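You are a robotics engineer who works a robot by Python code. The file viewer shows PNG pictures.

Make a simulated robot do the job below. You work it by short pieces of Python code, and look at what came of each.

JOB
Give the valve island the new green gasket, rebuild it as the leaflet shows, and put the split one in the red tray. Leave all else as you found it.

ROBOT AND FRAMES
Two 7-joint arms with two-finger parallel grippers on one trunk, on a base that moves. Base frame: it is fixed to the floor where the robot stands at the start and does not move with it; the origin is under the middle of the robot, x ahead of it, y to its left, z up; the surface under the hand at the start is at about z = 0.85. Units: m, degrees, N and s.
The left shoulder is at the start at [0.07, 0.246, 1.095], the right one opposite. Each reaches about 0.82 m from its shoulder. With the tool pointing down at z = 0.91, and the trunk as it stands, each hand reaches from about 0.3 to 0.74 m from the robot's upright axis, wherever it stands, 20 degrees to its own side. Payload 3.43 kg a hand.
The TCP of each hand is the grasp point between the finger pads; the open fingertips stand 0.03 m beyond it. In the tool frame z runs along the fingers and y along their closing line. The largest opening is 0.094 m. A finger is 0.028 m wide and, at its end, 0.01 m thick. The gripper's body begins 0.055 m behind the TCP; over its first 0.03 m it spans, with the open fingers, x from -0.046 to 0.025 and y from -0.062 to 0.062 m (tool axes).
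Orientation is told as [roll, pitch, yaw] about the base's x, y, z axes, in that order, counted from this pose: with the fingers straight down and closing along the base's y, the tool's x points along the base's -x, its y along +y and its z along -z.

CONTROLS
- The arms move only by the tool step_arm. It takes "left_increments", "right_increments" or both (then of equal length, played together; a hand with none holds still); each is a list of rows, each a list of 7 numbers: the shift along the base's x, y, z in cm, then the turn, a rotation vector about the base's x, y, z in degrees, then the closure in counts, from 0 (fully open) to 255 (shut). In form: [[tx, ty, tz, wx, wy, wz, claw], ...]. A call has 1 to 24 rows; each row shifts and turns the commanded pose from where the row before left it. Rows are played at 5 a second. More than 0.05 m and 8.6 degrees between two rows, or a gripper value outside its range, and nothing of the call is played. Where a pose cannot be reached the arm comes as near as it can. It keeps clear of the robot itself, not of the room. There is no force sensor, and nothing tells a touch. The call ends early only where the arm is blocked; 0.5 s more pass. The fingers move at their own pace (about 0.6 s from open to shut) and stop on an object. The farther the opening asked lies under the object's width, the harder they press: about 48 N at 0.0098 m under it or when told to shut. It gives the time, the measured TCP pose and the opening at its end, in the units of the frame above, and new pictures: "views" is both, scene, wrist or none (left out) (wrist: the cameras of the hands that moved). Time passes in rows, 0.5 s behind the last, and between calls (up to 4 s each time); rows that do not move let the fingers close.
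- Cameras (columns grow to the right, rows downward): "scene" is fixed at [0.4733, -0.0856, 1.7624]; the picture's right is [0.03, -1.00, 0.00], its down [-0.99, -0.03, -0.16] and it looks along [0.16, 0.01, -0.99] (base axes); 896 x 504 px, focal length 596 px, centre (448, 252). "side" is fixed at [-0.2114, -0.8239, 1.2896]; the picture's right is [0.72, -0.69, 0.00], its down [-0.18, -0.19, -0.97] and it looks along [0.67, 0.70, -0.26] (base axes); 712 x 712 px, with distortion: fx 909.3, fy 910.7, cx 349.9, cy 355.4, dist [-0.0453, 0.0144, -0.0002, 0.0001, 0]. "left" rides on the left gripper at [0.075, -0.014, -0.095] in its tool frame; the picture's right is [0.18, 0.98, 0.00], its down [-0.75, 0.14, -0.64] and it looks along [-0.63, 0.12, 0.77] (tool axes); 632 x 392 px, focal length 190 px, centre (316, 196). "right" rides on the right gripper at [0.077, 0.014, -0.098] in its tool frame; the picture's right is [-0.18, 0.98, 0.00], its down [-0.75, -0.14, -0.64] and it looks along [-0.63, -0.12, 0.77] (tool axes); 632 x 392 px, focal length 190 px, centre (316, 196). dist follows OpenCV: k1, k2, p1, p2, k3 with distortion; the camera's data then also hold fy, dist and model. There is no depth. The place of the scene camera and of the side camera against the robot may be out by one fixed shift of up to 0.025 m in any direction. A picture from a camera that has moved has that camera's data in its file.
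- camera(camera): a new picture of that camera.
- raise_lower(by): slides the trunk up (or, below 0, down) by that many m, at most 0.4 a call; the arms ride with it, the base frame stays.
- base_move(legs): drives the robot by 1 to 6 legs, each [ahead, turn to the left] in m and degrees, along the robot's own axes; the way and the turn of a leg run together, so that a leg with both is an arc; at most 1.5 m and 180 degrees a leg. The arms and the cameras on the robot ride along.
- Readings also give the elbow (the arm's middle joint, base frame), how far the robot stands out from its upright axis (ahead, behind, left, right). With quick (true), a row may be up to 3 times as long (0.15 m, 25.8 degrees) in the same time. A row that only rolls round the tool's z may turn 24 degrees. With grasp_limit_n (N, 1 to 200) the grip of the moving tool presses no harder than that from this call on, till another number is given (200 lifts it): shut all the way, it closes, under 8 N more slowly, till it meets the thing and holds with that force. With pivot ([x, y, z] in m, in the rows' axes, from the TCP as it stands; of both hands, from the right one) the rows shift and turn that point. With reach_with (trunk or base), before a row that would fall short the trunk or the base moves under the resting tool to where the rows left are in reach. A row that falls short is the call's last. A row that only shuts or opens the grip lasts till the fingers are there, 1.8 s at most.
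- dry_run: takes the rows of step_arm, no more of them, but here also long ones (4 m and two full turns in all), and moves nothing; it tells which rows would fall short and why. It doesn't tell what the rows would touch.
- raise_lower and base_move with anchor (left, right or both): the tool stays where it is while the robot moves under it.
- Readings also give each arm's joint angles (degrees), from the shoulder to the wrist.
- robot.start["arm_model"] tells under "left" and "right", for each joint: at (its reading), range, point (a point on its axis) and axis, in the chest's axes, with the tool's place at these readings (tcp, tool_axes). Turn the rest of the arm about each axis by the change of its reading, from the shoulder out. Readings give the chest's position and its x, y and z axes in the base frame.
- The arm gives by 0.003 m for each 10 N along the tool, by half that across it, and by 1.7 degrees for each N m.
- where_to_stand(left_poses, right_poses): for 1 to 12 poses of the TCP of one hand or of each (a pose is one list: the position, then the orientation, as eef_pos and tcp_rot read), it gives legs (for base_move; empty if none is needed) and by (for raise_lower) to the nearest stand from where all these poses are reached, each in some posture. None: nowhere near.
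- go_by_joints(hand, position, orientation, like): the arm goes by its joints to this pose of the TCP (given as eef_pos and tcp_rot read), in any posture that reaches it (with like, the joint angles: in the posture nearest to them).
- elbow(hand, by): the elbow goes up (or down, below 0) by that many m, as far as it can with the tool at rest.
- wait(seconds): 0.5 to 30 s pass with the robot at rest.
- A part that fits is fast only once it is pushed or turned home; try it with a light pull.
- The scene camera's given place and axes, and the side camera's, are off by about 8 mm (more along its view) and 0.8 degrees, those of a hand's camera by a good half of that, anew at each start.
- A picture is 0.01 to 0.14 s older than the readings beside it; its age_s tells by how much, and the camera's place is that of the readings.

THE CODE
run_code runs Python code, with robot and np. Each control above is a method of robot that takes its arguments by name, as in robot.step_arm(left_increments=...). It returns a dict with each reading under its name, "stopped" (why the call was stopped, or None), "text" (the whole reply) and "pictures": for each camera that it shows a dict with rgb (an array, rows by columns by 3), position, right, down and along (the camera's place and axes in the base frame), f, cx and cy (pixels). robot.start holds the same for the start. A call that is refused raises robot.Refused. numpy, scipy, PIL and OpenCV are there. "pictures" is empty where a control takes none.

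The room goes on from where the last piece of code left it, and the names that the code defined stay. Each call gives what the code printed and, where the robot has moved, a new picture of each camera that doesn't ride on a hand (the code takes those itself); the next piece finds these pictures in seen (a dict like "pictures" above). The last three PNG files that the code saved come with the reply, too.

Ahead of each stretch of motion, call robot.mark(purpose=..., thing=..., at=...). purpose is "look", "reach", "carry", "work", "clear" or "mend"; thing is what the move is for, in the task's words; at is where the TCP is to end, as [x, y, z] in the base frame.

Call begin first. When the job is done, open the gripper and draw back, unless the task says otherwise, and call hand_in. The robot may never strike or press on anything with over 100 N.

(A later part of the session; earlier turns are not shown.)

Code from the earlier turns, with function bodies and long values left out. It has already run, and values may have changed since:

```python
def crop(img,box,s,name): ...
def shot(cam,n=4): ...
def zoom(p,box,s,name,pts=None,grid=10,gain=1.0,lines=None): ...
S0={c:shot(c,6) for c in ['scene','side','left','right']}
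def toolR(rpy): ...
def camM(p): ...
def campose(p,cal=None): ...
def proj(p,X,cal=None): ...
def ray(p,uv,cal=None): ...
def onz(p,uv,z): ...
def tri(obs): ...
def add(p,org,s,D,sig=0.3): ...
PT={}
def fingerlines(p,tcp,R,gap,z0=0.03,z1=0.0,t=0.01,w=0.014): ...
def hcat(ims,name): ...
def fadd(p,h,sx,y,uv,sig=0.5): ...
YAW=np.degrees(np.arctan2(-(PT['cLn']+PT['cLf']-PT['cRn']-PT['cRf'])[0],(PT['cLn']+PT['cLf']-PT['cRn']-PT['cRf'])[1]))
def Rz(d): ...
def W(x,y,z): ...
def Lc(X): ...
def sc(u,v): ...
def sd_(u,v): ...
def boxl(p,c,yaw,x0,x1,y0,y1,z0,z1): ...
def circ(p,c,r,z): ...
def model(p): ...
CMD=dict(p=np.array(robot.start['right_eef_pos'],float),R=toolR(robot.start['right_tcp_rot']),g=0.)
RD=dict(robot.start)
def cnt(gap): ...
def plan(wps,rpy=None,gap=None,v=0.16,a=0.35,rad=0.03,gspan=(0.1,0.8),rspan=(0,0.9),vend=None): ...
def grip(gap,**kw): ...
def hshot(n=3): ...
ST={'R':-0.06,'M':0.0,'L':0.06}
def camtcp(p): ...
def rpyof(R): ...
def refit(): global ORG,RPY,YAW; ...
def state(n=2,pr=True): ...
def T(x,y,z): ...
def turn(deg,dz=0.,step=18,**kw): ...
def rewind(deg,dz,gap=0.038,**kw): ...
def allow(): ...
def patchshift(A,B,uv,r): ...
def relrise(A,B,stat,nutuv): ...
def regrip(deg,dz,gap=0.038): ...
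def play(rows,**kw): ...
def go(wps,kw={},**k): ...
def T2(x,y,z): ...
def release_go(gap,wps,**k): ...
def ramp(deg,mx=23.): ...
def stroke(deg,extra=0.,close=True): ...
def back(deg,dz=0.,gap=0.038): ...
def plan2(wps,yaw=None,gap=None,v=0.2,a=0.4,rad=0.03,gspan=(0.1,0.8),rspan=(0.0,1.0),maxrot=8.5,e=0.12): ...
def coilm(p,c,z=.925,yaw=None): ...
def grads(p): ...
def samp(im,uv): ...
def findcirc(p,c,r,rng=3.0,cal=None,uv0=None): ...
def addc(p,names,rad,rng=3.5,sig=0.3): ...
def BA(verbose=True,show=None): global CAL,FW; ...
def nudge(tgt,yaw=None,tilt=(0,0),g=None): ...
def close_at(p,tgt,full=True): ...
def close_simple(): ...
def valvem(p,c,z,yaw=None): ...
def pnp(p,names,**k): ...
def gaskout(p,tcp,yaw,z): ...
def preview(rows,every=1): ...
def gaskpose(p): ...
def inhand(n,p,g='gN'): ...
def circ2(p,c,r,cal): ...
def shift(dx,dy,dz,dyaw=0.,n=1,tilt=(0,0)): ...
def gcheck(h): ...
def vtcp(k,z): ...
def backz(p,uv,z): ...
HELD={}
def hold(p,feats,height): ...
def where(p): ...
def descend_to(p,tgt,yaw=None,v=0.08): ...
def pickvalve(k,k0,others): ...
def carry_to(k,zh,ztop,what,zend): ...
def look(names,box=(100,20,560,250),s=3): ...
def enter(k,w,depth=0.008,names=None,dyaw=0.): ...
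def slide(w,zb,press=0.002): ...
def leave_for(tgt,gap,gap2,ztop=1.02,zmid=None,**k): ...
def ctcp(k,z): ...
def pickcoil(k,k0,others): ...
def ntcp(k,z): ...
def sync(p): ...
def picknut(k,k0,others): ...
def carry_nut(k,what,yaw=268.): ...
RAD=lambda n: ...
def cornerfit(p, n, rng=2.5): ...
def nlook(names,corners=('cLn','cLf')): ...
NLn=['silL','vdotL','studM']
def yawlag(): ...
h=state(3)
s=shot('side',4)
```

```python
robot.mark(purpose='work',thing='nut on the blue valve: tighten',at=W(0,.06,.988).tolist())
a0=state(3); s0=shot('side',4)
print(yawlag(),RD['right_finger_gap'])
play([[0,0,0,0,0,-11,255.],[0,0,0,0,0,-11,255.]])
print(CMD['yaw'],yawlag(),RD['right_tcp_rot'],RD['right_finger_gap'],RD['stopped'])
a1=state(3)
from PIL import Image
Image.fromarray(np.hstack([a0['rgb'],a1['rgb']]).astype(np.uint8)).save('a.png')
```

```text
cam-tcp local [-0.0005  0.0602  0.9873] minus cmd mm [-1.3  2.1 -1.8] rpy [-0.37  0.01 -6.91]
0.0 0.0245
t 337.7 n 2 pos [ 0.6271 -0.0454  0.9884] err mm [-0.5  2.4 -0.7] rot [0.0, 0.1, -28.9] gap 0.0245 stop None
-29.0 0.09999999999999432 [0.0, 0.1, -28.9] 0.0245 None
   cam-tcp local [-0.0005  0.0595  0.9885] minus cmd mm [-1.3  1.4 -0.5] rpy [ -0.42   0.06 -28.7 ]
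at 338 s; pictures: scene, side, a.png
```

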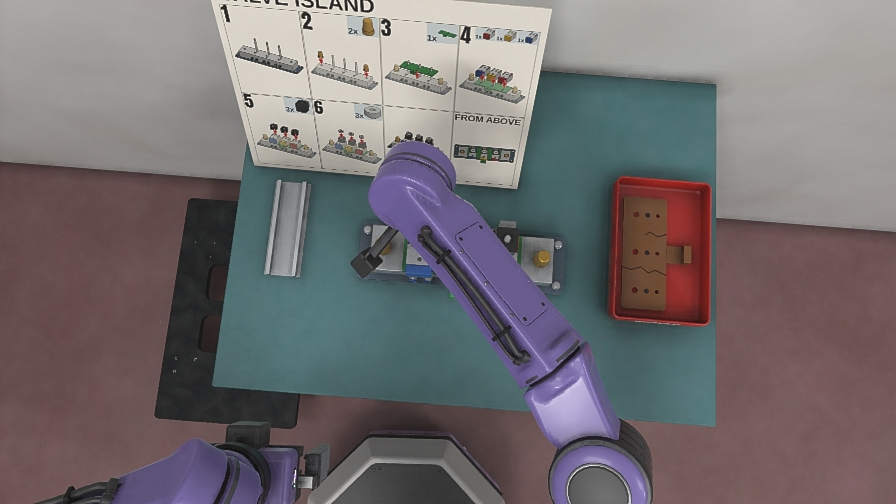

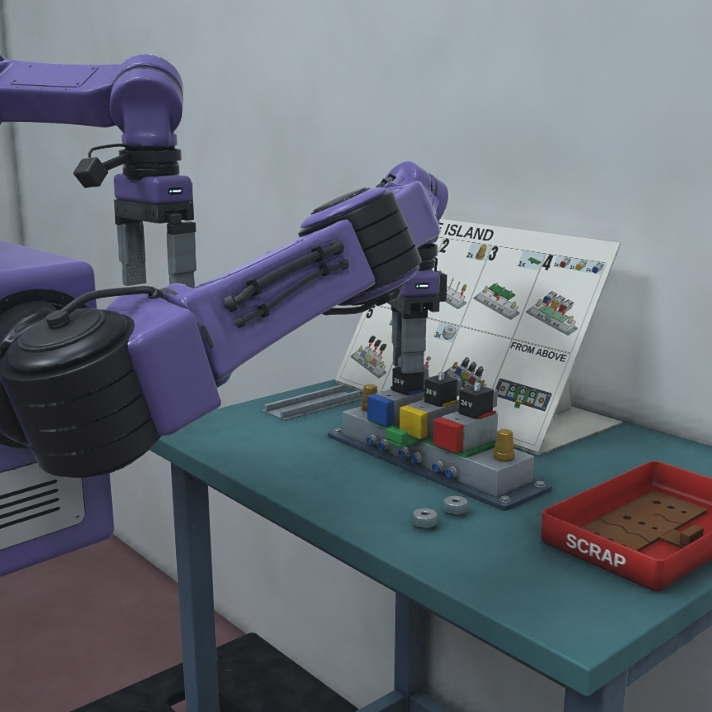

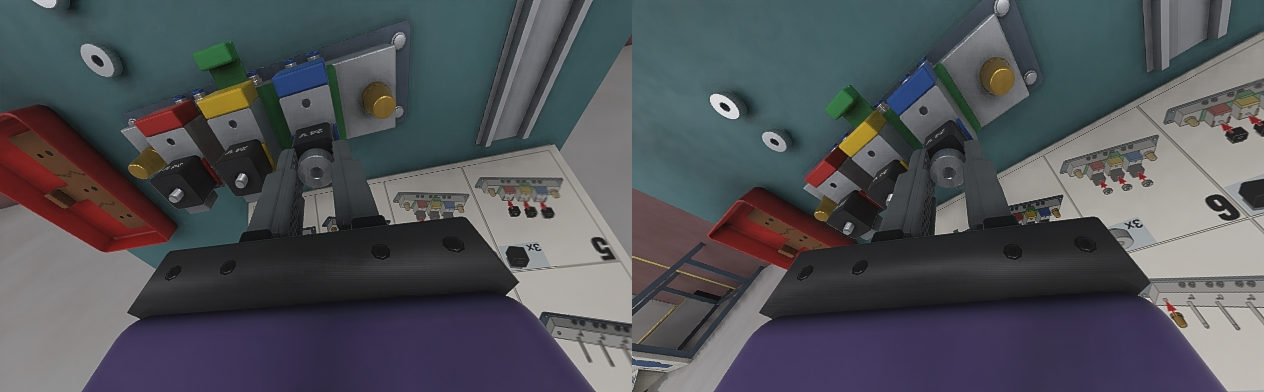

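```python
play([[0,0,0,0,0,-10,255.],[0,0,0,0,0,-10,255.]])
print(CMD['yaw'],yawlag(),RD['right_tcp_rot'],RD['right_finger_gap'],RD['stopped'])
a2=state(3)
Image.fromarray(np.hstack([a1['rgb'],a2['rgb']]).astype(np.uint8)).save('a.png')
print(RD['text'])
```

```text
t 339.1 n 2 pos [ 0.6298 -0.0479  0.9879] err mm [ 2.2 -0.1 -1.2] rot [0.1, -0.2, -48.9] gap 0.0238 stop None
-49.0 0.09999999999999432 [0.1, -0.2, -48.9] 0.0238 None
   cam-tcp local [0.0027 0.0574 0.987 ] minus cmd mm [ 2.  -0.7 -2.1] rpy [ -0.09  -0.21 -48.93]
t: 339.1
left_eef_pos: [0.3461, 0.0967, 1.1113]
left_tcp_rot: [0.0, 0.0, 0.0]
left_finger_gap: 0.0939
left_joint angles: [147.3, 38.6, 69.2, 118.1, 102.6, 105.8, -143.6]
left_elbow: [0.2104, 0.4064, 1.2947]
right_eef_pos: [0.6298, -0.0479, 0.9879]
right_tcp_rot: [0.1, -0.2, -48.9]
right_finger_gap: 0.0238
right_joint angles: [108.0, 3.5, 68.0, 46.4, -29.1, -106.8, 121.8]
right_elbow: [0.3502, -0.2364, 1.1757]
right joints allow a turn about the tool's z of: [70.0, -310.0]
trunk travel left (down, up): [-0.675, 0.165]
robot x, y, heading: [-0.0011, -0.0007, -0.2]
stands out: [0.683, 0.272, 0.476, 0.315]
chest position: [0.001, -0.0002, 1.0967]
chest axes: [[1.0, -0.0002, -0.0009], [0.0002, 1.0, 0.0004], [0.0009, -0.0004, 1.0]]
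at 339 s; pictures: scene, side, a.png
```

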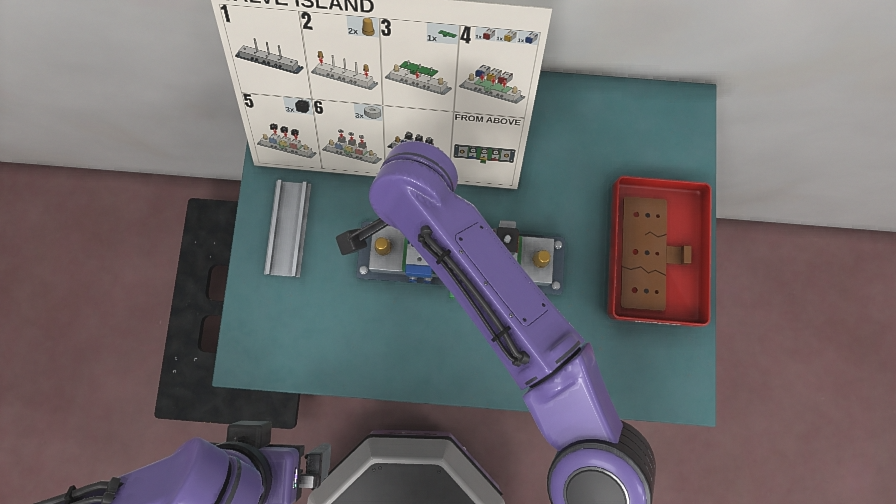

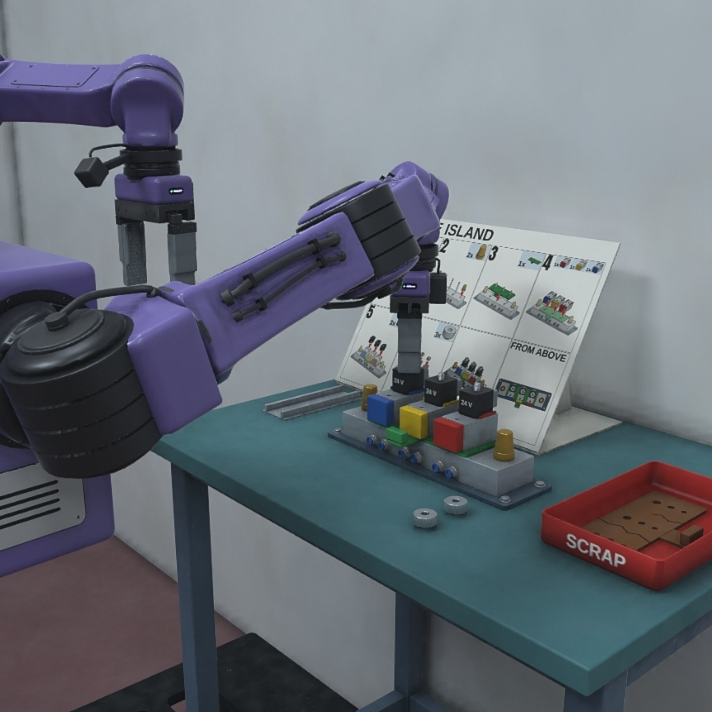

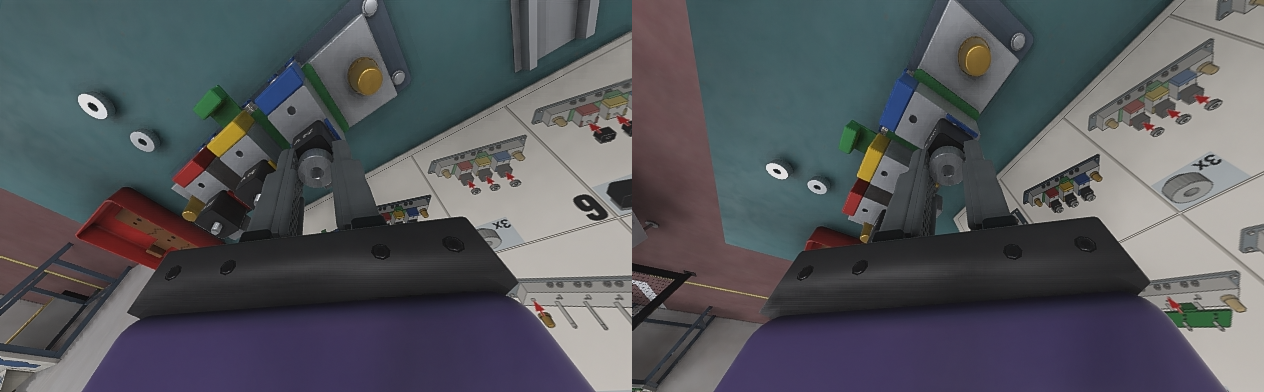

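```python
ims=[]
for p in (a0,a1,a2):
    ims.append(np.array(Image.fromarray(p['rgb'].astype(np.uint8)).crop((266,100,366,200)).resize((500,500),Image.BICUBIC)))
Image.fromarray(np.hstack(ims)).save('a.png')
s1=shot('side',4)
ims=[]
for p in (S0['side'],s0,s1):
    ims.append(np.array(Image.fromarray(np.clip(p['rgb'],0,255).astype(np.uint8)).crop((370,340,450,420)).resize((480,480),Image.BICUBIC)))
Image.fromarray(np.hstack(ims)).save('b.png')
```

```text
at 339 s; pictures: a.png, b.png
```

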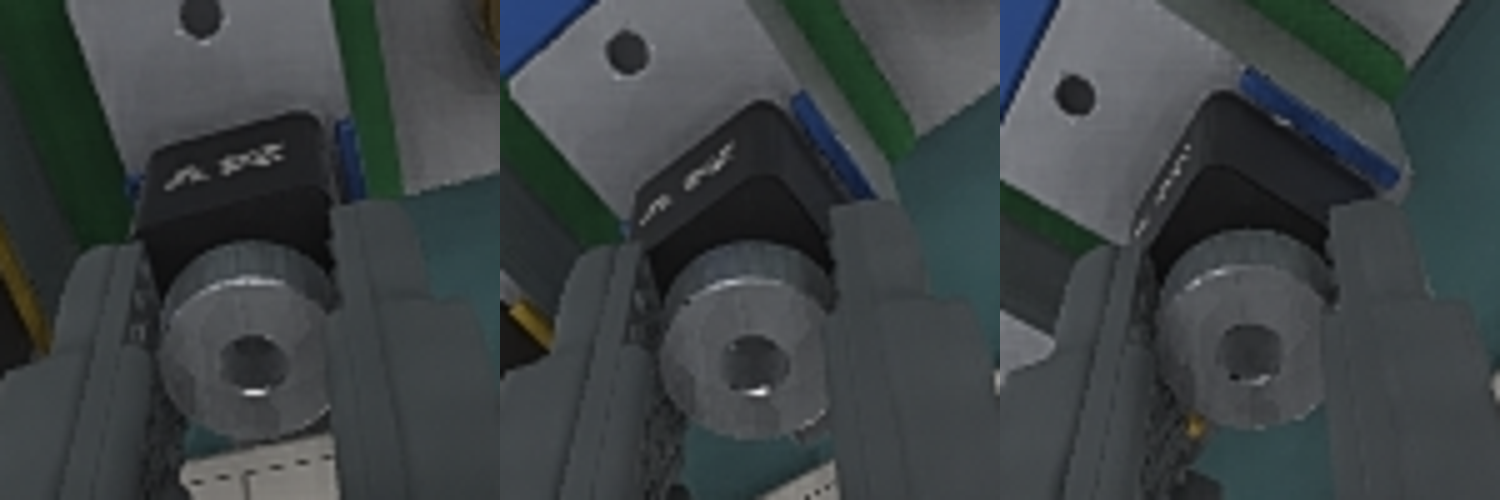

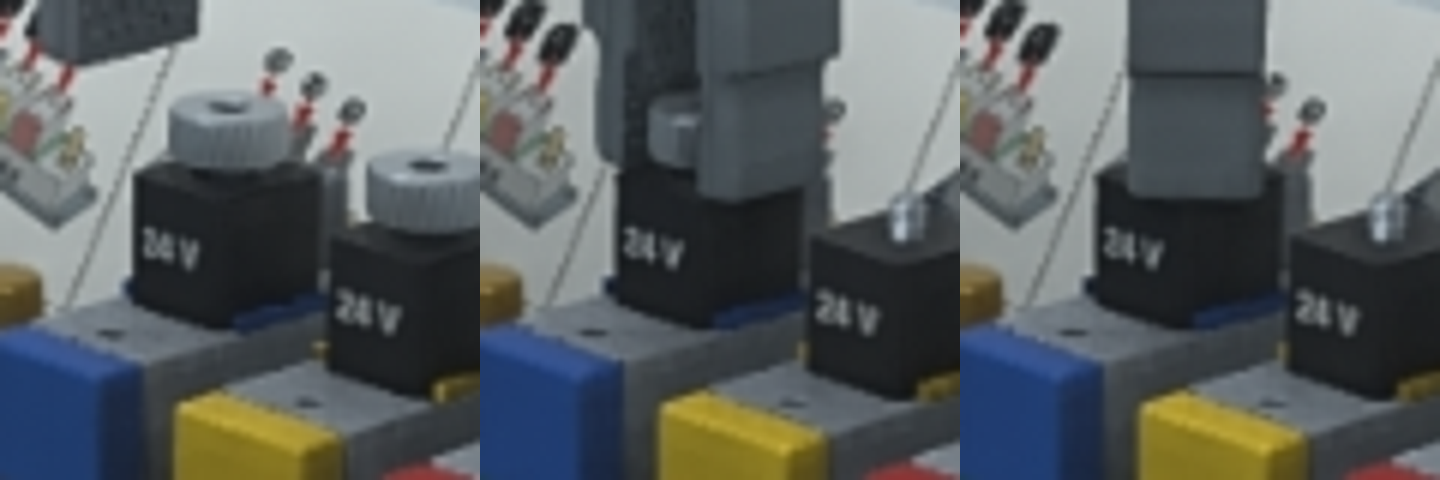

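```python
import cv2
def unwrap(p,cz=0.970,k='L',r0=0.005,r1=0.0135,c0=None):
    c=W(0,ST[k],cz) if c0 is None else c0
    uv,_=findcirc(p,c,.0046,4)[:2]
    d=uv-proj(p,c)[0]
    th=np.radians(np.arange(0,360,1.)); rr=np.linspace(r0,r1,60)
    X=np.array([[c+np.array([r*np.cos(t),r*np.sin(t),0]) for t in th] for r in rr]).reshape(-1,3)
    U=(proj(p,X)+d).reshape(60,360,2).astype(np.float32)-0.5
    g=cv2.remap(p['rgb'].astype(np.float32),U[...,0],U[...,1],cv2.INTER_CUBIC).mean(2)
    return g
G=[unwrap(p) for p in (a0,a1,a2)]
Image.fromarray(np.clip((np.vstack(G)-50)*255/70,0,255).astype(np.uint8)).resize((1440,720),Image.BICUBIC).save('a.png')
```

```text
at 339 s; pictures: a.png
```

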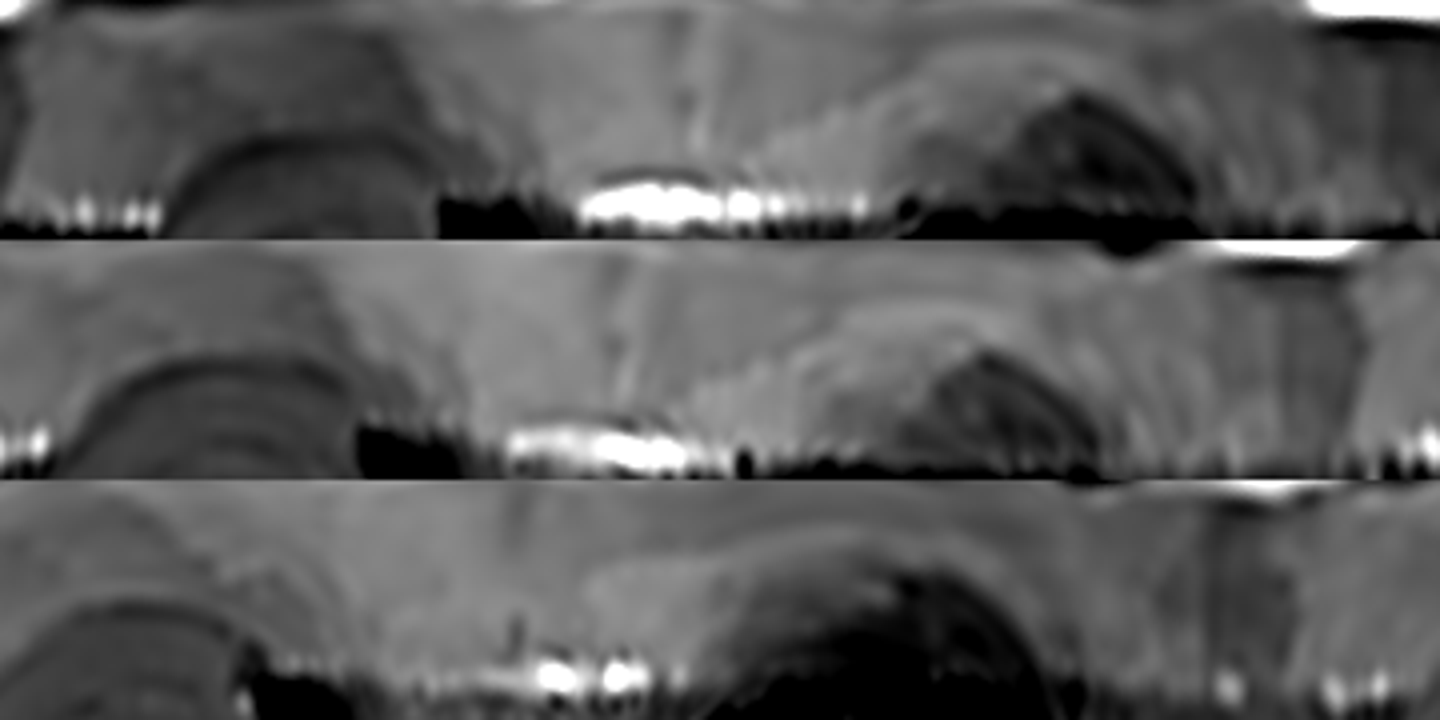

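```python
robot.mark(purpose='work',thing='nut on the blue valve: light pull check',at=W(0,.06,.990).tolist())
play(shift(0,0,.0045,n=2))
a3=state(3)
for p in (a1,a2,a3):
    pnp(p,['silL','vdotL','studM','pnutM','pnutR'],show=False); print(Lc(p['tt']), findcirc(p,W(0,.06,.970),.0046,4)[0])
```

```text
t 339.7 n 2 pos [ 0.6298 -0.0478  0.988 ] err mm [ 2.2  0.  -5.6] rot [0.0, -0.2, -48.9] gap 0.0238 stop None
   cam-tcp local [0.0027 0.0574 0.987 ] minus cmd mm [ 2.  -0.6 -6.6] rpy [ -0.12  -0.26 -49.01]
[-0.0003  0.0606  0.9882] [317.4721 172.6076]
[0.0012 0.0589 0.9872] [315.9619 170.3312]
[0.0012 0.059  0.9872] [315.9178 170.3885]
at 340 s; pictures: scene, side
```

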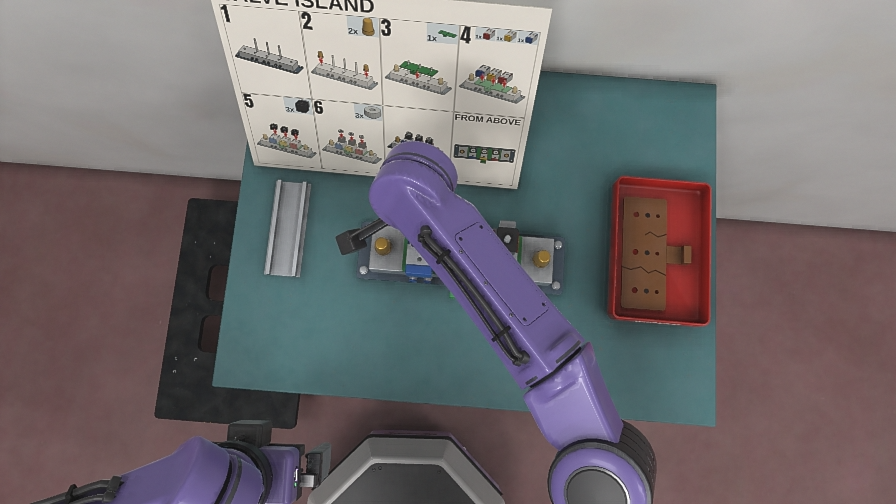

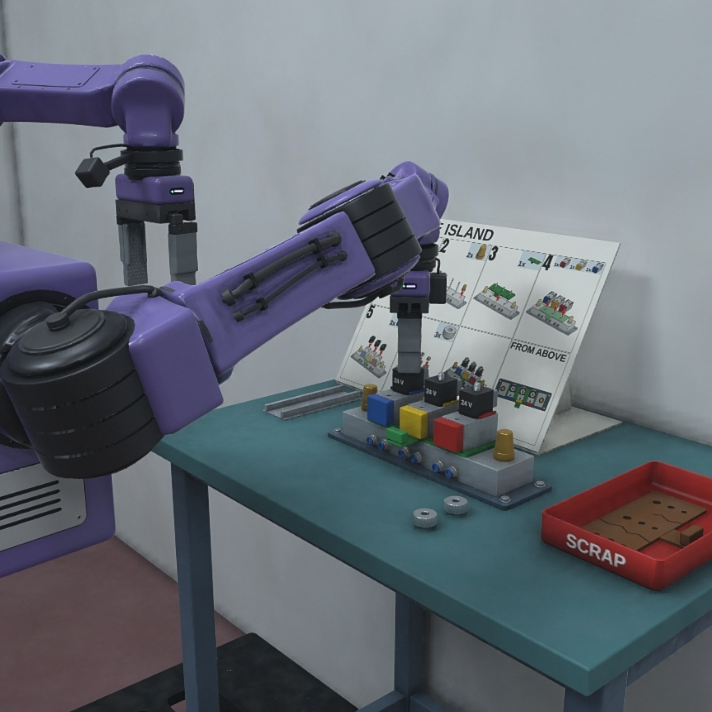

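```python
robot.mark(purpose='work',thing='nut on the blue valve: last snug turn',at=W(0,.06,.990).tolist())
play([[0,0,0,0,0,-10,255.],[0,0,0,0,0,-10,255.]])
print(CMD['yaw'],yawlag())
a4=state(3)
pnp(a4,['silL','vdotL','studM','pnutM','pnutR'],show=False); print(Lc(a4['tt']), findcirc(a4,W(0,.06,.970),.0046,5)[0])
ims=[]
for p in (a2,a3,a4):
    ims.append(np.array(Image.fromarray(p['rgb'].astype(np.uint8)).crop((266,100,366,200)).resize((500,500),Image.BICUBIC)))
Image.fromarray(np.hstack(ims)).save('a.png')
```

```text
t 340.8 n 2 pos [ 0.6261 -0.0476  0.9895] err mm [-1.5  0.2 -4.1] rot [-0.3, -0.2, -68.3] gap 0.0243 stop None
-69.0 0.6999999999999886
   cam-tcp local [0.0014 0.0579 0.9882] minus cmd mm [ 0.6 -0.1 -5.3] rpy [ -0.43  -0.25 -68.24]
[0.0006 0.0594 0.9887] [316.5616 170.2817]
at 341 s; pictures: scene, side, a.png
```

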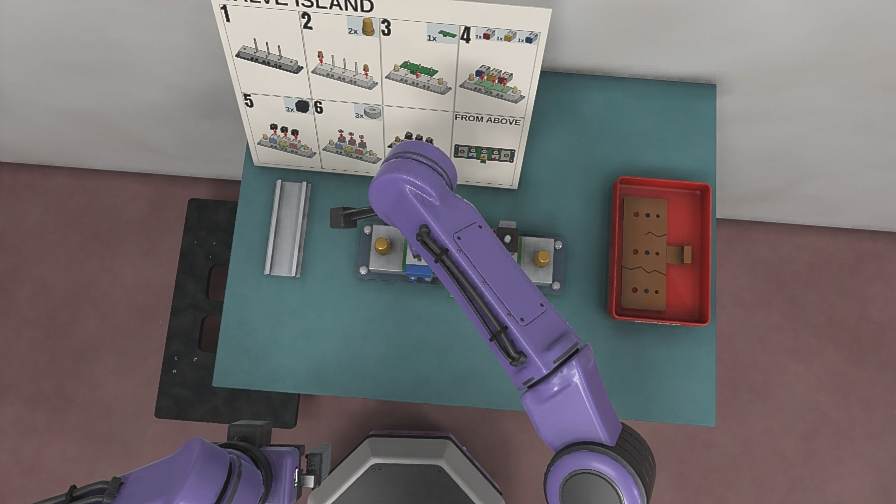

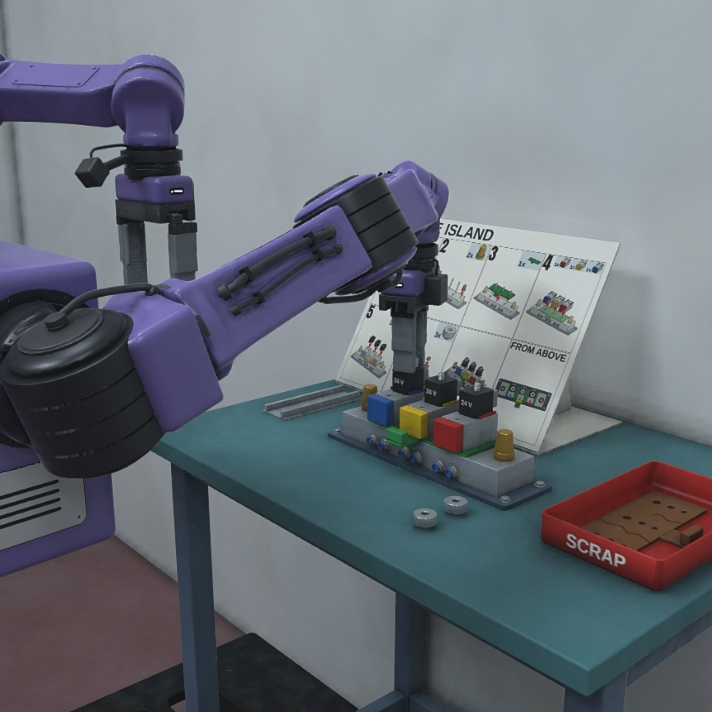

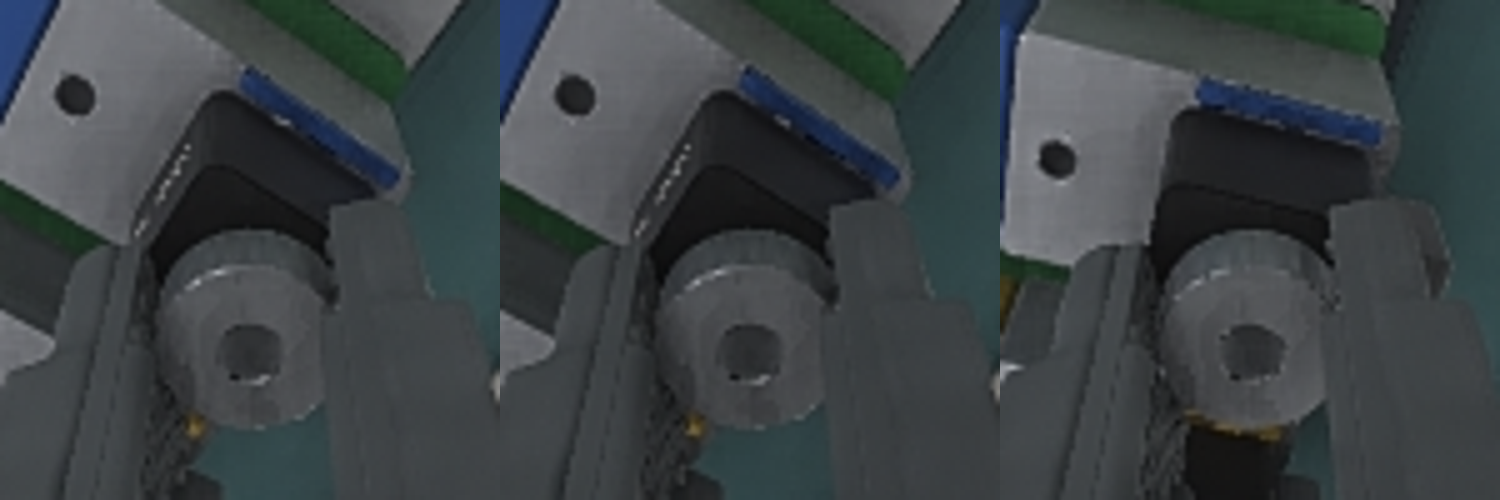

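```python
k='M'
robot.mark(purpose='reach',thing='nut for the yellow valve',at=ntcp(k,.8821).tolist())
leave_for(ntcp(k,.897),0.040,0.040,yaw=YAW+135,rspan=(0.22,0.97),kw=dict(quick=True),maxrot=13)
k0=state(3); pnp(k0,['pnutR','pnutM']); print(Lc(k0['tt']),Lc(ntcp(k,.897)))
zoom(k0,(166,40,466,260),3,'a.png')
```

```text
t 346.4 n 24 pos [ 0.4646 -0.2224  0.8997] err mm [-0.3  1.1  1. ] rot [-0.1, -0.1, 132.0] gap 0.0401 stop None
t 347.7 n 1 pos [ 0.4643 -0.2228  0.8966] err mm [-0.6  0.7 -0.4] rot [0.0, -0.2, 131.9] gap 0.0401 stop None
   cam-tcp local [-0.1535 -0.1259  0.8972] minus cmd mm [-0.5 -0.4  0.2] rpy [  0.06  -0.29 132.  ]
   pnp {'pnutR': (0.1, 0.2), 'pnutM': (-0.1, -0.3)}
   true tcp local [-0.1533 -0.1259  0.8964] rpy [  0.04  -0.25 132.02] minus cmd mm [-0.2 -0.4 -0.6]
[-0.1533 -0.1259  0.8964] [-0.153  -0.1255  0.897 ]
at 348 s; pictures: scene, side, a.png
```

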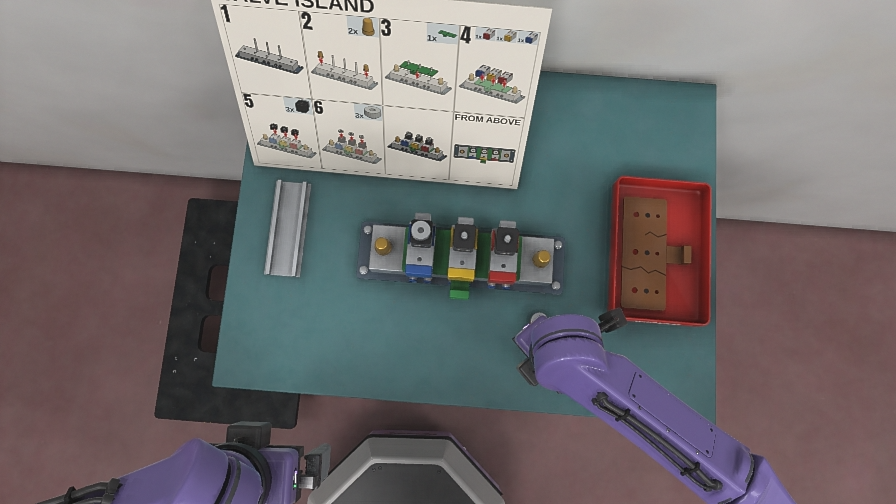

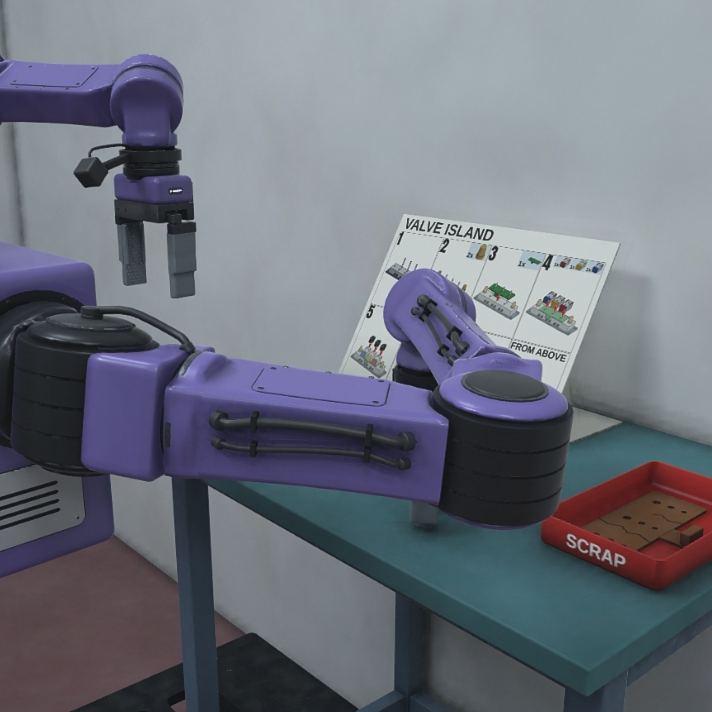

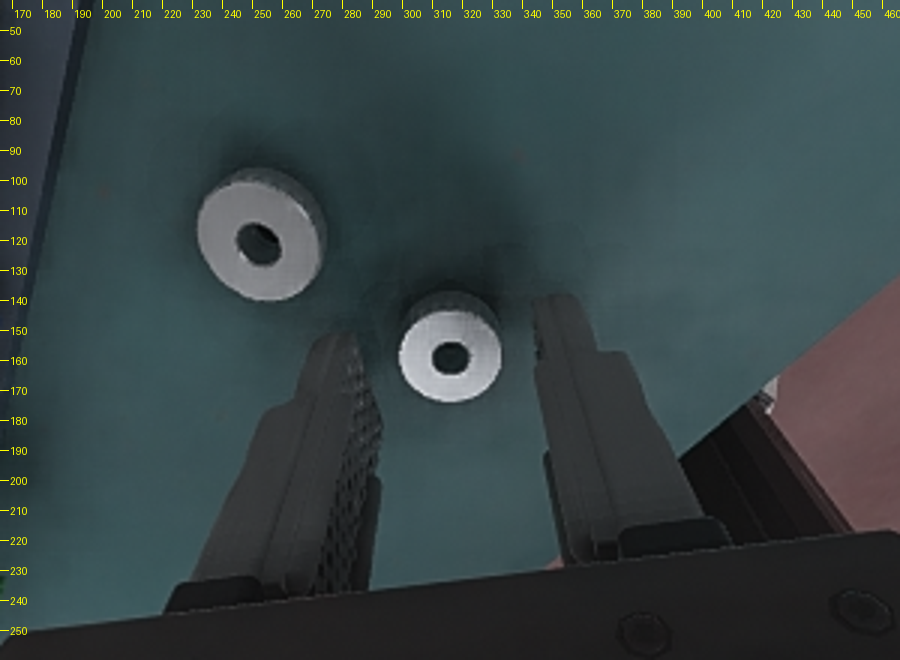

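```python
g=picknut(k,k0,['pnutR'])
print(HELD)
carry_nut(k,'nut, onto the yellow valve',yaw=266.)
h=state(3)
names=['silL','silR','vdotL','vdotM','vdotR','studR','nutL']
zoom(h,(116,0,516,260),3,'a.png',pts=[proj(h,PT[n])[0] for n in names+['cLn','cLf','cRn','cRf','studM']],gain=1.4)
allow()
```

```text
t 348.6 n 4 pos [ 0.4659 -0.222   0.8823] err mm [1.  1.5 0.3] rot [-0.2, 0.0, 132.3] gap 0.0401 stop None
   cam-tcp local [-0.1526 -0.124   0.882 ] minus cmd mm [ 0.5  1.5 -0. ] rpy [ -0.36   0.08 132.34]
   pnp {'pnutR': (-0.3, 0.2), 'pnutM': (0.3, -0.2)}
   true tcp local [-0.1521 -0.1245  0.8823] rpy [ -0.39   0.12 132.39] minus cmd mm [0.9 1.  0.3]
   off [0.9881 0.9066 0.2355]
t 349.1 n 2 pos [ 0.4648 -0.2231  0.8831] err mm [0.7 1.2 1.3] rot [-0.2, -0.1, 132.3] gap 0.0244 stop None
   cam-tcp local [-0.1529 -0.1254  0.8824] minus cmd mm [0.8 0.8 0.6] rpy [ -0.35  -0.03 132.44]
   pnp {'pnutR': (-0.0, -0.0)}
   true tcp local [-0.1527 -0.1255  0.8824] rpy [ -0.36  -0.02 132.43] minus cmd mm [1.  0.8 0.6]
   held hole [316.6 169.9] tool [-0.0004 -0.0003  0.0207] q 2.03
{'p': {'position': array([ 0.5062, -0.2902,  0.9803]), 'right': array([-0.8503, -0.5262, -0.0027]), 'down': array([-0.4047,  0.6505,  0.6427]), 'along': array([-0.3364,  0.5476, -0.7661]), 'f': 190.5, 'cx': 316.0, 'cy': 196.0, 'age_s': 0.028, 'rgb': array([[[111, 110, 108],
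        [111, 109, 108],
        [110, 108, 107],
        ...,
        [ 69,  93,  97],
        [ 70,  92,  97],
        [ 70,  93,  96]],

       [[109, 108, 107],
        [107, 106, 105],
        [108, 106, 105],
        ...,
        [ 69,  92,  97],
        [ 70,  93,  97],
        [ 72,  95,  98]],

       [[108, 107, 105],
        [106, 105, 104],
        [105, 104, 103],
        ...,
        [ 70,  93,  97],
        [ 69,  92,  97],
        [ 70,  93,  96]],

       ...,

       [[143, 142, 142],
        [144, 142, 142],
        [143, 141, 142],
        ...,
        [133, 130, 131],
        [133, 130, 132],
        [132, 130, 131]],

       [[144, 142, 142],
        [143, 142, 142],
        [142, 141, 141],
        ...,
        [132, 130, 131],
        [133, 130, 131],
        [133, 130, 131]],

       [[143, 142, 142],
        [143, 141, 142],
        [142, 140, 141],
        ...,
        [133, 131, 132],
        [134, 131, 132],
        [134, 131, 132]]], shape=(392, 632, 3), dtype=uint8), 'rd': {'stopped': None, 'taken': ''}, 'cam': 'right', 'tcp': array([ 0.4648, -0.2231,  0.8831]), 'R': array([[ 0.673 , -0.7396,  0.0014],
       [-0.7396, -0.673 ,  0.0036],
       [-0.0017, -0.0035, -1.    ]]), 'gap': 0.0244, 't': array([ 0.465 , -0.2235,  0.8824]), 'Rc': array([[ 0.6748, -0.738 ,  0.0042],
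       [-0.738 , -0.6748,  0.0046],
       [-0.0006, -0.0062, -1.    ]]), 'cmd': array([ 0.4641, -0.2243,  0.8818]), '_M': array([[-0.8503, -0.4047, -0.3364],
       [-0.5262,  0.6505,  0.5476],
       [-0.0027,  0.6427, -0.7661]]), '_g': [array([[[-0.0079, -0.0259, -0.008 ],
        [-0.0234, -0.0452, -0.0269],
        [-0.051 , -0.0334, -0.0374],
        ...,
        [ 0.0276, -0.0192, -0.0045],
        [ 0.0368,  0.012 , -0.0158],
        [ 0.0098,  0.0268, -0.0152]],

       [[-0.036 , -0.0402, -0.0331],
        [-0.0301, -0.0484, -0.0416],
        [ 0.0037,  0.0073, -0.0113],
        ...,
        [ 0.0193, -0.0068, -0.0192],
        [ 0.0595,  0.0474,  0.0072],
        [ 0.0403,  0.0389,  0.0076]],

       [[-0.0442, -0.0446, -0.03  ],
        [-0.0634, -0.0673, -0.0494],
        [ 0.0031,  0.0032, -0.0153],
        ...,
        [-0.0076, -0.0115, -0.0193],
        [ 0.0229,  0.0158, -0.0085],
        [ 0.0307,  0.023 , -0.0077]],

       ...,

       [[ 0.0123,  0.0029,  0.0032],
        [ 0.0027, -0.0068,  0.0026],
        [-0.0295, -0.0169, -0.0234],
        ...,
        [-0.0075, -0.0204, -0.0071],
        [-0.0136, -0.0006, -0.0038],
        [-0.0131,  0.0001, -0.0128]],

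       [[-0.01  , -0.0037, -0.0004],
        [-0.0294, -0.0229, -0.0165],
        [-0.0303, -0.0241, -0.0274],
        ...,
        [-0.0137, -0.0204, -0.0305],
        [ 0.0125, -0.0006, -0.0011],
        [-0.0028,  0.    , -0.0032]],

       [[-0.0037, -0.0164, -0.0006],
        [-0.0238, -0.0365, -0.0206],
        [-0.053 , -0.0378, -0.0536],
        ...,
        [-0.0034, -0.0204, -0.0237],
        [ 0.0194, -0.0006, -0.0007],
        [ 0.0006,  0.    , -0.    ]]], shape=(392, 632, 3)), array([[[-0.051 , -0.0476, -0.0304],
        [-0.0727, -0.0586, -0.0554],
        [-0.0448, -0.0411, -0.0449],
        ...,
        [ 0.0008, -0.0112,  0.0039],
        [ 0.0082,  0.0189,  0.0075],
        [ 0.0425,  0.0411,  0.0368]],

       [[-0.0765, -0.073 , -0.0737],
        [-0.1063, -0.0883, -0.0892],
        [-0.1033, -0.0852, -0.0895],
        ...,
        [ 0.0178, -0.0005,  0.0038],
        [-0.0132,  0.0004,  0.0003],
        [-0.0038,  0.0001,  0.0012]],

       [[-0.0906, -0.0909, -0.1135],
        [-0.1034, -0.0997, -0.1188],
        [-0.1401, -0.1256, -0.1302],
        ...,
        [-0.0003, -0.0046, -0.0038],
        [-0.0044, -0.0081,  0.0002],
        [-0.0219, -0.0391,  0.0012]],

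       ...,

       [[ 0.0324,  0.0166, -0.0023],
        [-0.0026, -0.0063, -0.0216],
        [-0.0414, -0.0421, -0.0417],
        ...,
        [-0.0056,  0.0007, -0.0059],
        [ 0.0143,  0.0005, -0.0031],
        [ 0.0208,  0.0001, -0.    ]],

       [[-0.0027, -0.0029, -0.0002],
        [-0.016 , -0.0166, -0.0039],
        [-0.0236, -0.0243, -0.0206],
        ...,
        [ 0.0069,  0.0204,  0.0168],
        [ 0.0207,  0.0204,  0.0072],
        [ 0.0371,  0.0204,  0.017 ]],

       [[-0.0153, -0.0033, -0.    ],
        [-0.0037, -0.0159, -0.0002],
        [-0.007 , -0.0223, -0.0068],
        ...,
        [ 0.0161,  0.0198,  0.0164],
        [ 0.0196,  0.0198,  0.0193],
        [ 0.0201,  0.0198,  0.0196]]], shape=(392, 632, 3))], 'd': array([-0.0001, -0.0001, -0.0001,  0.0001, -0.0001,  0.    ]), 'tt': array([ 0.4652, -0.2235,  0.8824]), 'Rt': array([[ 0.6747, -0.7381,  0.0043],
       [-0.7381, -0.6747,  0.0045],
       [-0.0004, -0.0063, -1.    ]]), 'U': {'pnutR': array([248.3527, 129.2786])}}, 'h': 0.0147, 'up': array([-0.0004, -0.0063, -1.    ]), 'f': {'hole': (array([316.6173, 169.9428]), array([-0.0004, -0.0003,  0.0207]), 0.0046)}}
21 every row is in reach
t 353.7 n 21 pos [ 0.6245 -0.1041  1.0076] err mm [0.2 1.3 1.2] rot [-0.2, 0.3, -93.9] gap 0.0244 stop None
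   cam-tcp local [0.0018 0.0019 1.0057] minus cmd mm [ 1.5  1.5 -0.7] rpy [ -0.26   0.22 -93.76]
['right_joint angles: [86.7, 11.6, 118.6, 54.4, -53.5, -142.8, -171.6]', 'right_elbow: [0.3583, -0.2785, 1.0918]', "right joints allow a turn about the tool's z of: [360.0, -10.0]"]
at 354 s; pictures: scene, side, a.png
```

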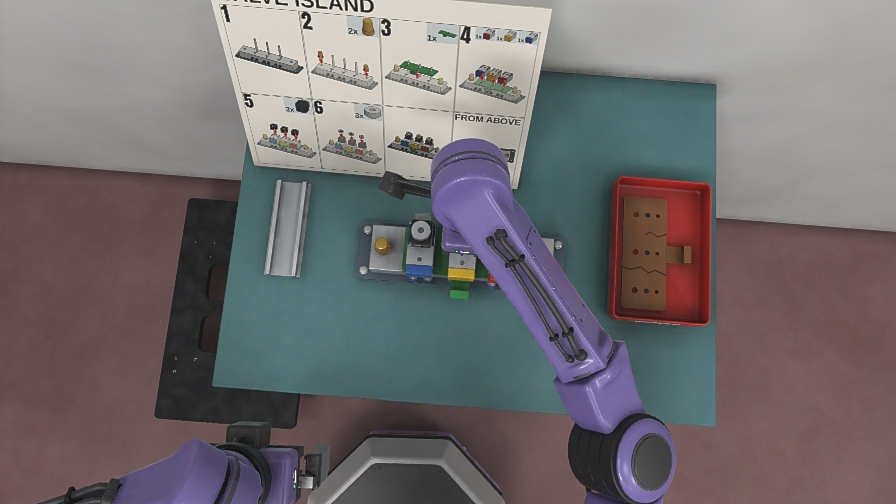

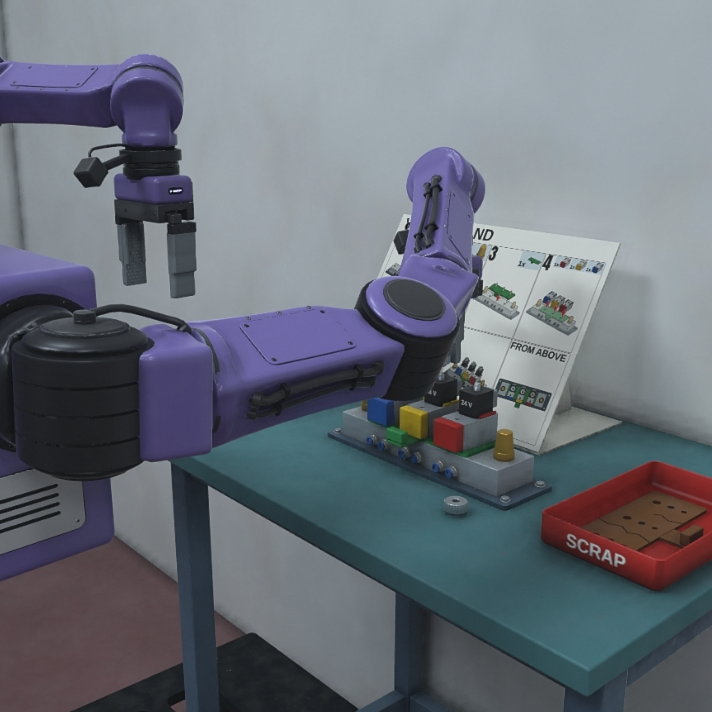

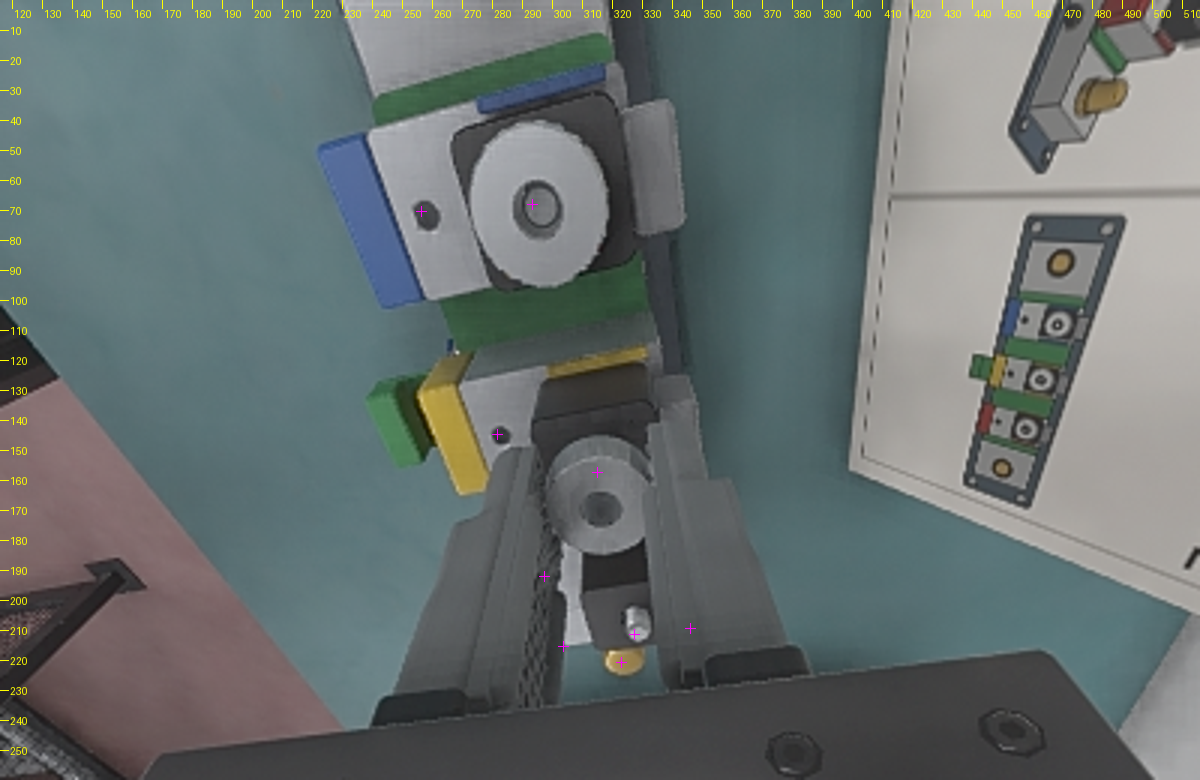

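```python
for n in ['nutL','studR','silR','vdotL','vdotM','studM']: print(n,Lc(PT[n]))
for names in (['nutL','vdotL','vdotM','studR','silR'],['nutL','vdotL','vdotM','silR'],['nutL','vdotL','vdotM','studR']):
    pnp(h,names); w=where(h)
```

```text
nutL [0.0001 0.06   0.9701]
studR [-0.0002 -0.06    0.9638]
silR [-0.0138 -0.1178  0.9212]
vdotL [-0.0332  0.0604  0.9255]
vdotM [-0.0333 -0.0008  0.9254]
studM [0.     0.     0.9639]
   pnp {'nutL': (0.1, -0.3), 'vdotL': (-0.0, 0.1), 'vdotM': (0.0, 0.2), 'studR': (-0.4, 0.0), 'silR': (0.2, 0.1)}
   true tcp local [0.001  0.003  1.0064] rpy [ -0.32   0.18 -93.82] minus cmd mm [ 0.7  2.6 -0. ]
    hole slip px [-0.2 -0. ] top [0.0006 0.0027 0.9857] bottom [0.0006 0.0027 0.971 ]
   pnp {'nutL': (-0.0, -0.2), 'vdotL': (-0.0, 0.2), 'vdotM': (-0.1, 0.1), 'silR': (0.0, 0.1)}
   true tcp local [0.0011 0.003  1.0066] rpy [ -0.33   0.2  -93.75] minus cmd mm [0.9 2.7 0.1]
    hole slip px [-0.2 -0. ] top [0.0008 0.0027 0.9858] bottom [0.0008 0.0028 0.9711]
   pnp {'nutL': (0.1, -0.3), 'vdotL': (-0.0, 0.2), 'vdotM': (0.0, 0.2), 'studR': (-0.3, 0.1)}
   true tcp local [0.001  0.003  1.0064] rpy [ -0.32   0.19 -93.83] minus cmd mm [ 0.7  2.6 -0.1]
    hole slip px [-0.2 -0. ] top [0.0006 0.0027 0.9856] bottom [0.0006 0.0027 0.9709]
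at 354 s; pictures: none, as the robot has not moved
```

```python
names=['nutL','vdotL','vdotM','studR','silR']
b=w['hole']
play(shift(-b[0],(ST[k]-b[1])*0.9,-.003)+shift(0,0,-.002))
h=state(3); pnp(h,names); w=where(h)
```

```text
t 354.5 n 2 pos [ 0.6241 -0.1056  1.0021] err mm [0.6 2.2 0.7] rot [-0.2, 0.3, -94.0] gap 0.0244 stop None
   cam-tcp local [ 0.0008 -0.001   1.0003] minus cmd mm [ 1.1  1.  -1.1] rpy [ -0.45   0.1  -93.84]
   pnp {'nutL': (0.1, -0.1), 'vdotL': (0.0, -0.1), 'vdotM': (-0.0, 0.2), 'studR': (-0.3, -0.0), 'silR': (0.3, 0.0)}
   true tcp local [0.0005 0.0007 1.0004] rpy [ -0.47   0.14 -93.94] minus cmd mm [ 0.9  2.8 -1. ]
    hole slip px [-0.3  0. ] top [0.0001 0.0004 0.9797] bottom [0.0001 0.0004 0.965 ]
at 354 s; pictures: scene, side
```

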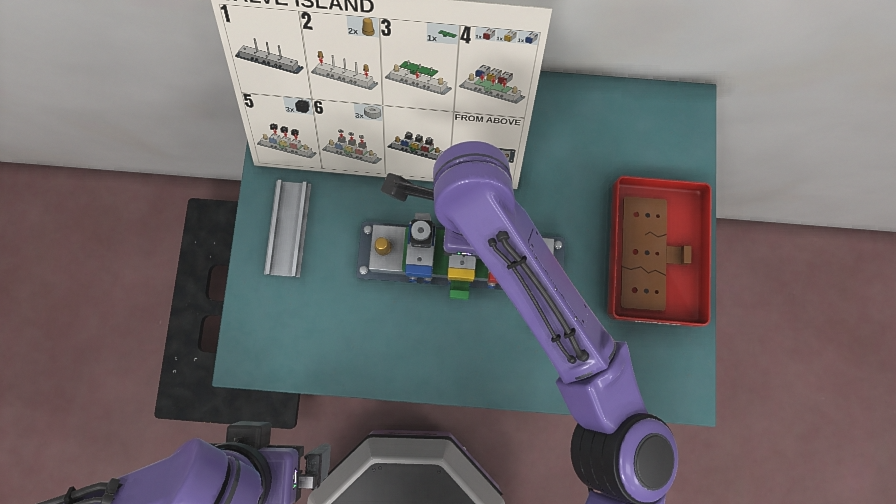

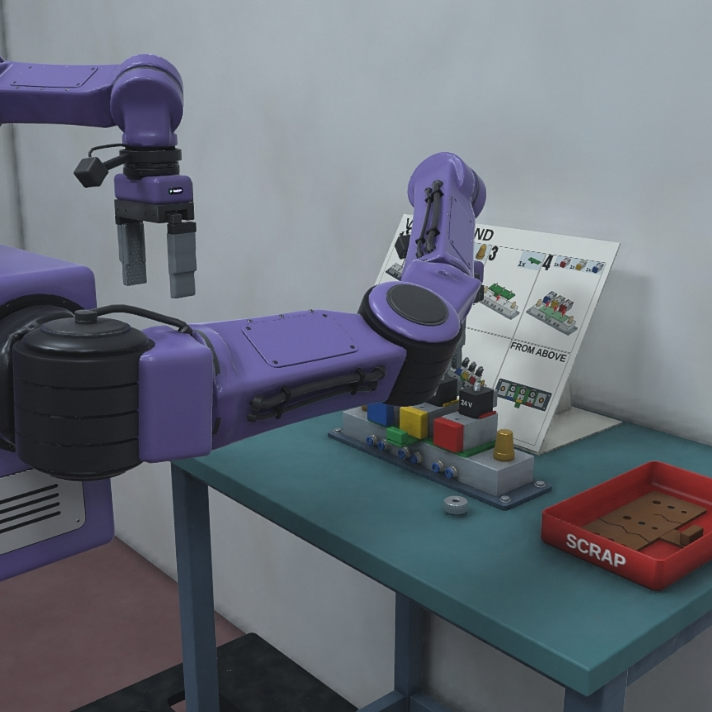

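```python
b=w['hole']
play(shift(-b[0],(ST[k]-b[1])*0.8,-.0025)+shift(0,0,-.0047,n=2))
h=state(3); pnp(h,names); w=where(h); print(Lc(CMD['p']))
print(robot.dry_run(right_increments=stroke(-383,extra=-0.0006,close=False))['text'])
```

```text
t 355.3 n 3 pos [ 0.6238 -0.1077  0.995 ] err mm [0.4 0.5 0.8] rot [0.0, 0.2, -94.0] gap 0.0244 stop None
   cam-tcp local [ 0.     -0.0011  0.9962] minus cmd mm [0.5 1.3 2. ] rpy [ -0.23   0.21 -93.94]
   pnp {'nutL': (0.1, -0.2), 'vdotL': (0.1, 0.1), 'vdotM': (0.1, 0.2), 'studR': (-0.4, -0.1)}
   true tcp local [ 0.0005 -0.0004  0.9953] rpy [ -0.2    0.2  -93.99] minus cmd mm [0.9 2.  1.1]
    hole slip px [-0.2 -0.2] top [ 0.0001 -0.0008  0.9746] bottom [ 0.0002 -0.0007  0.9599]
[-0.0004 -0.0024  0.9942]
every row is in reach
at 355 s; pictures: scene, side
```

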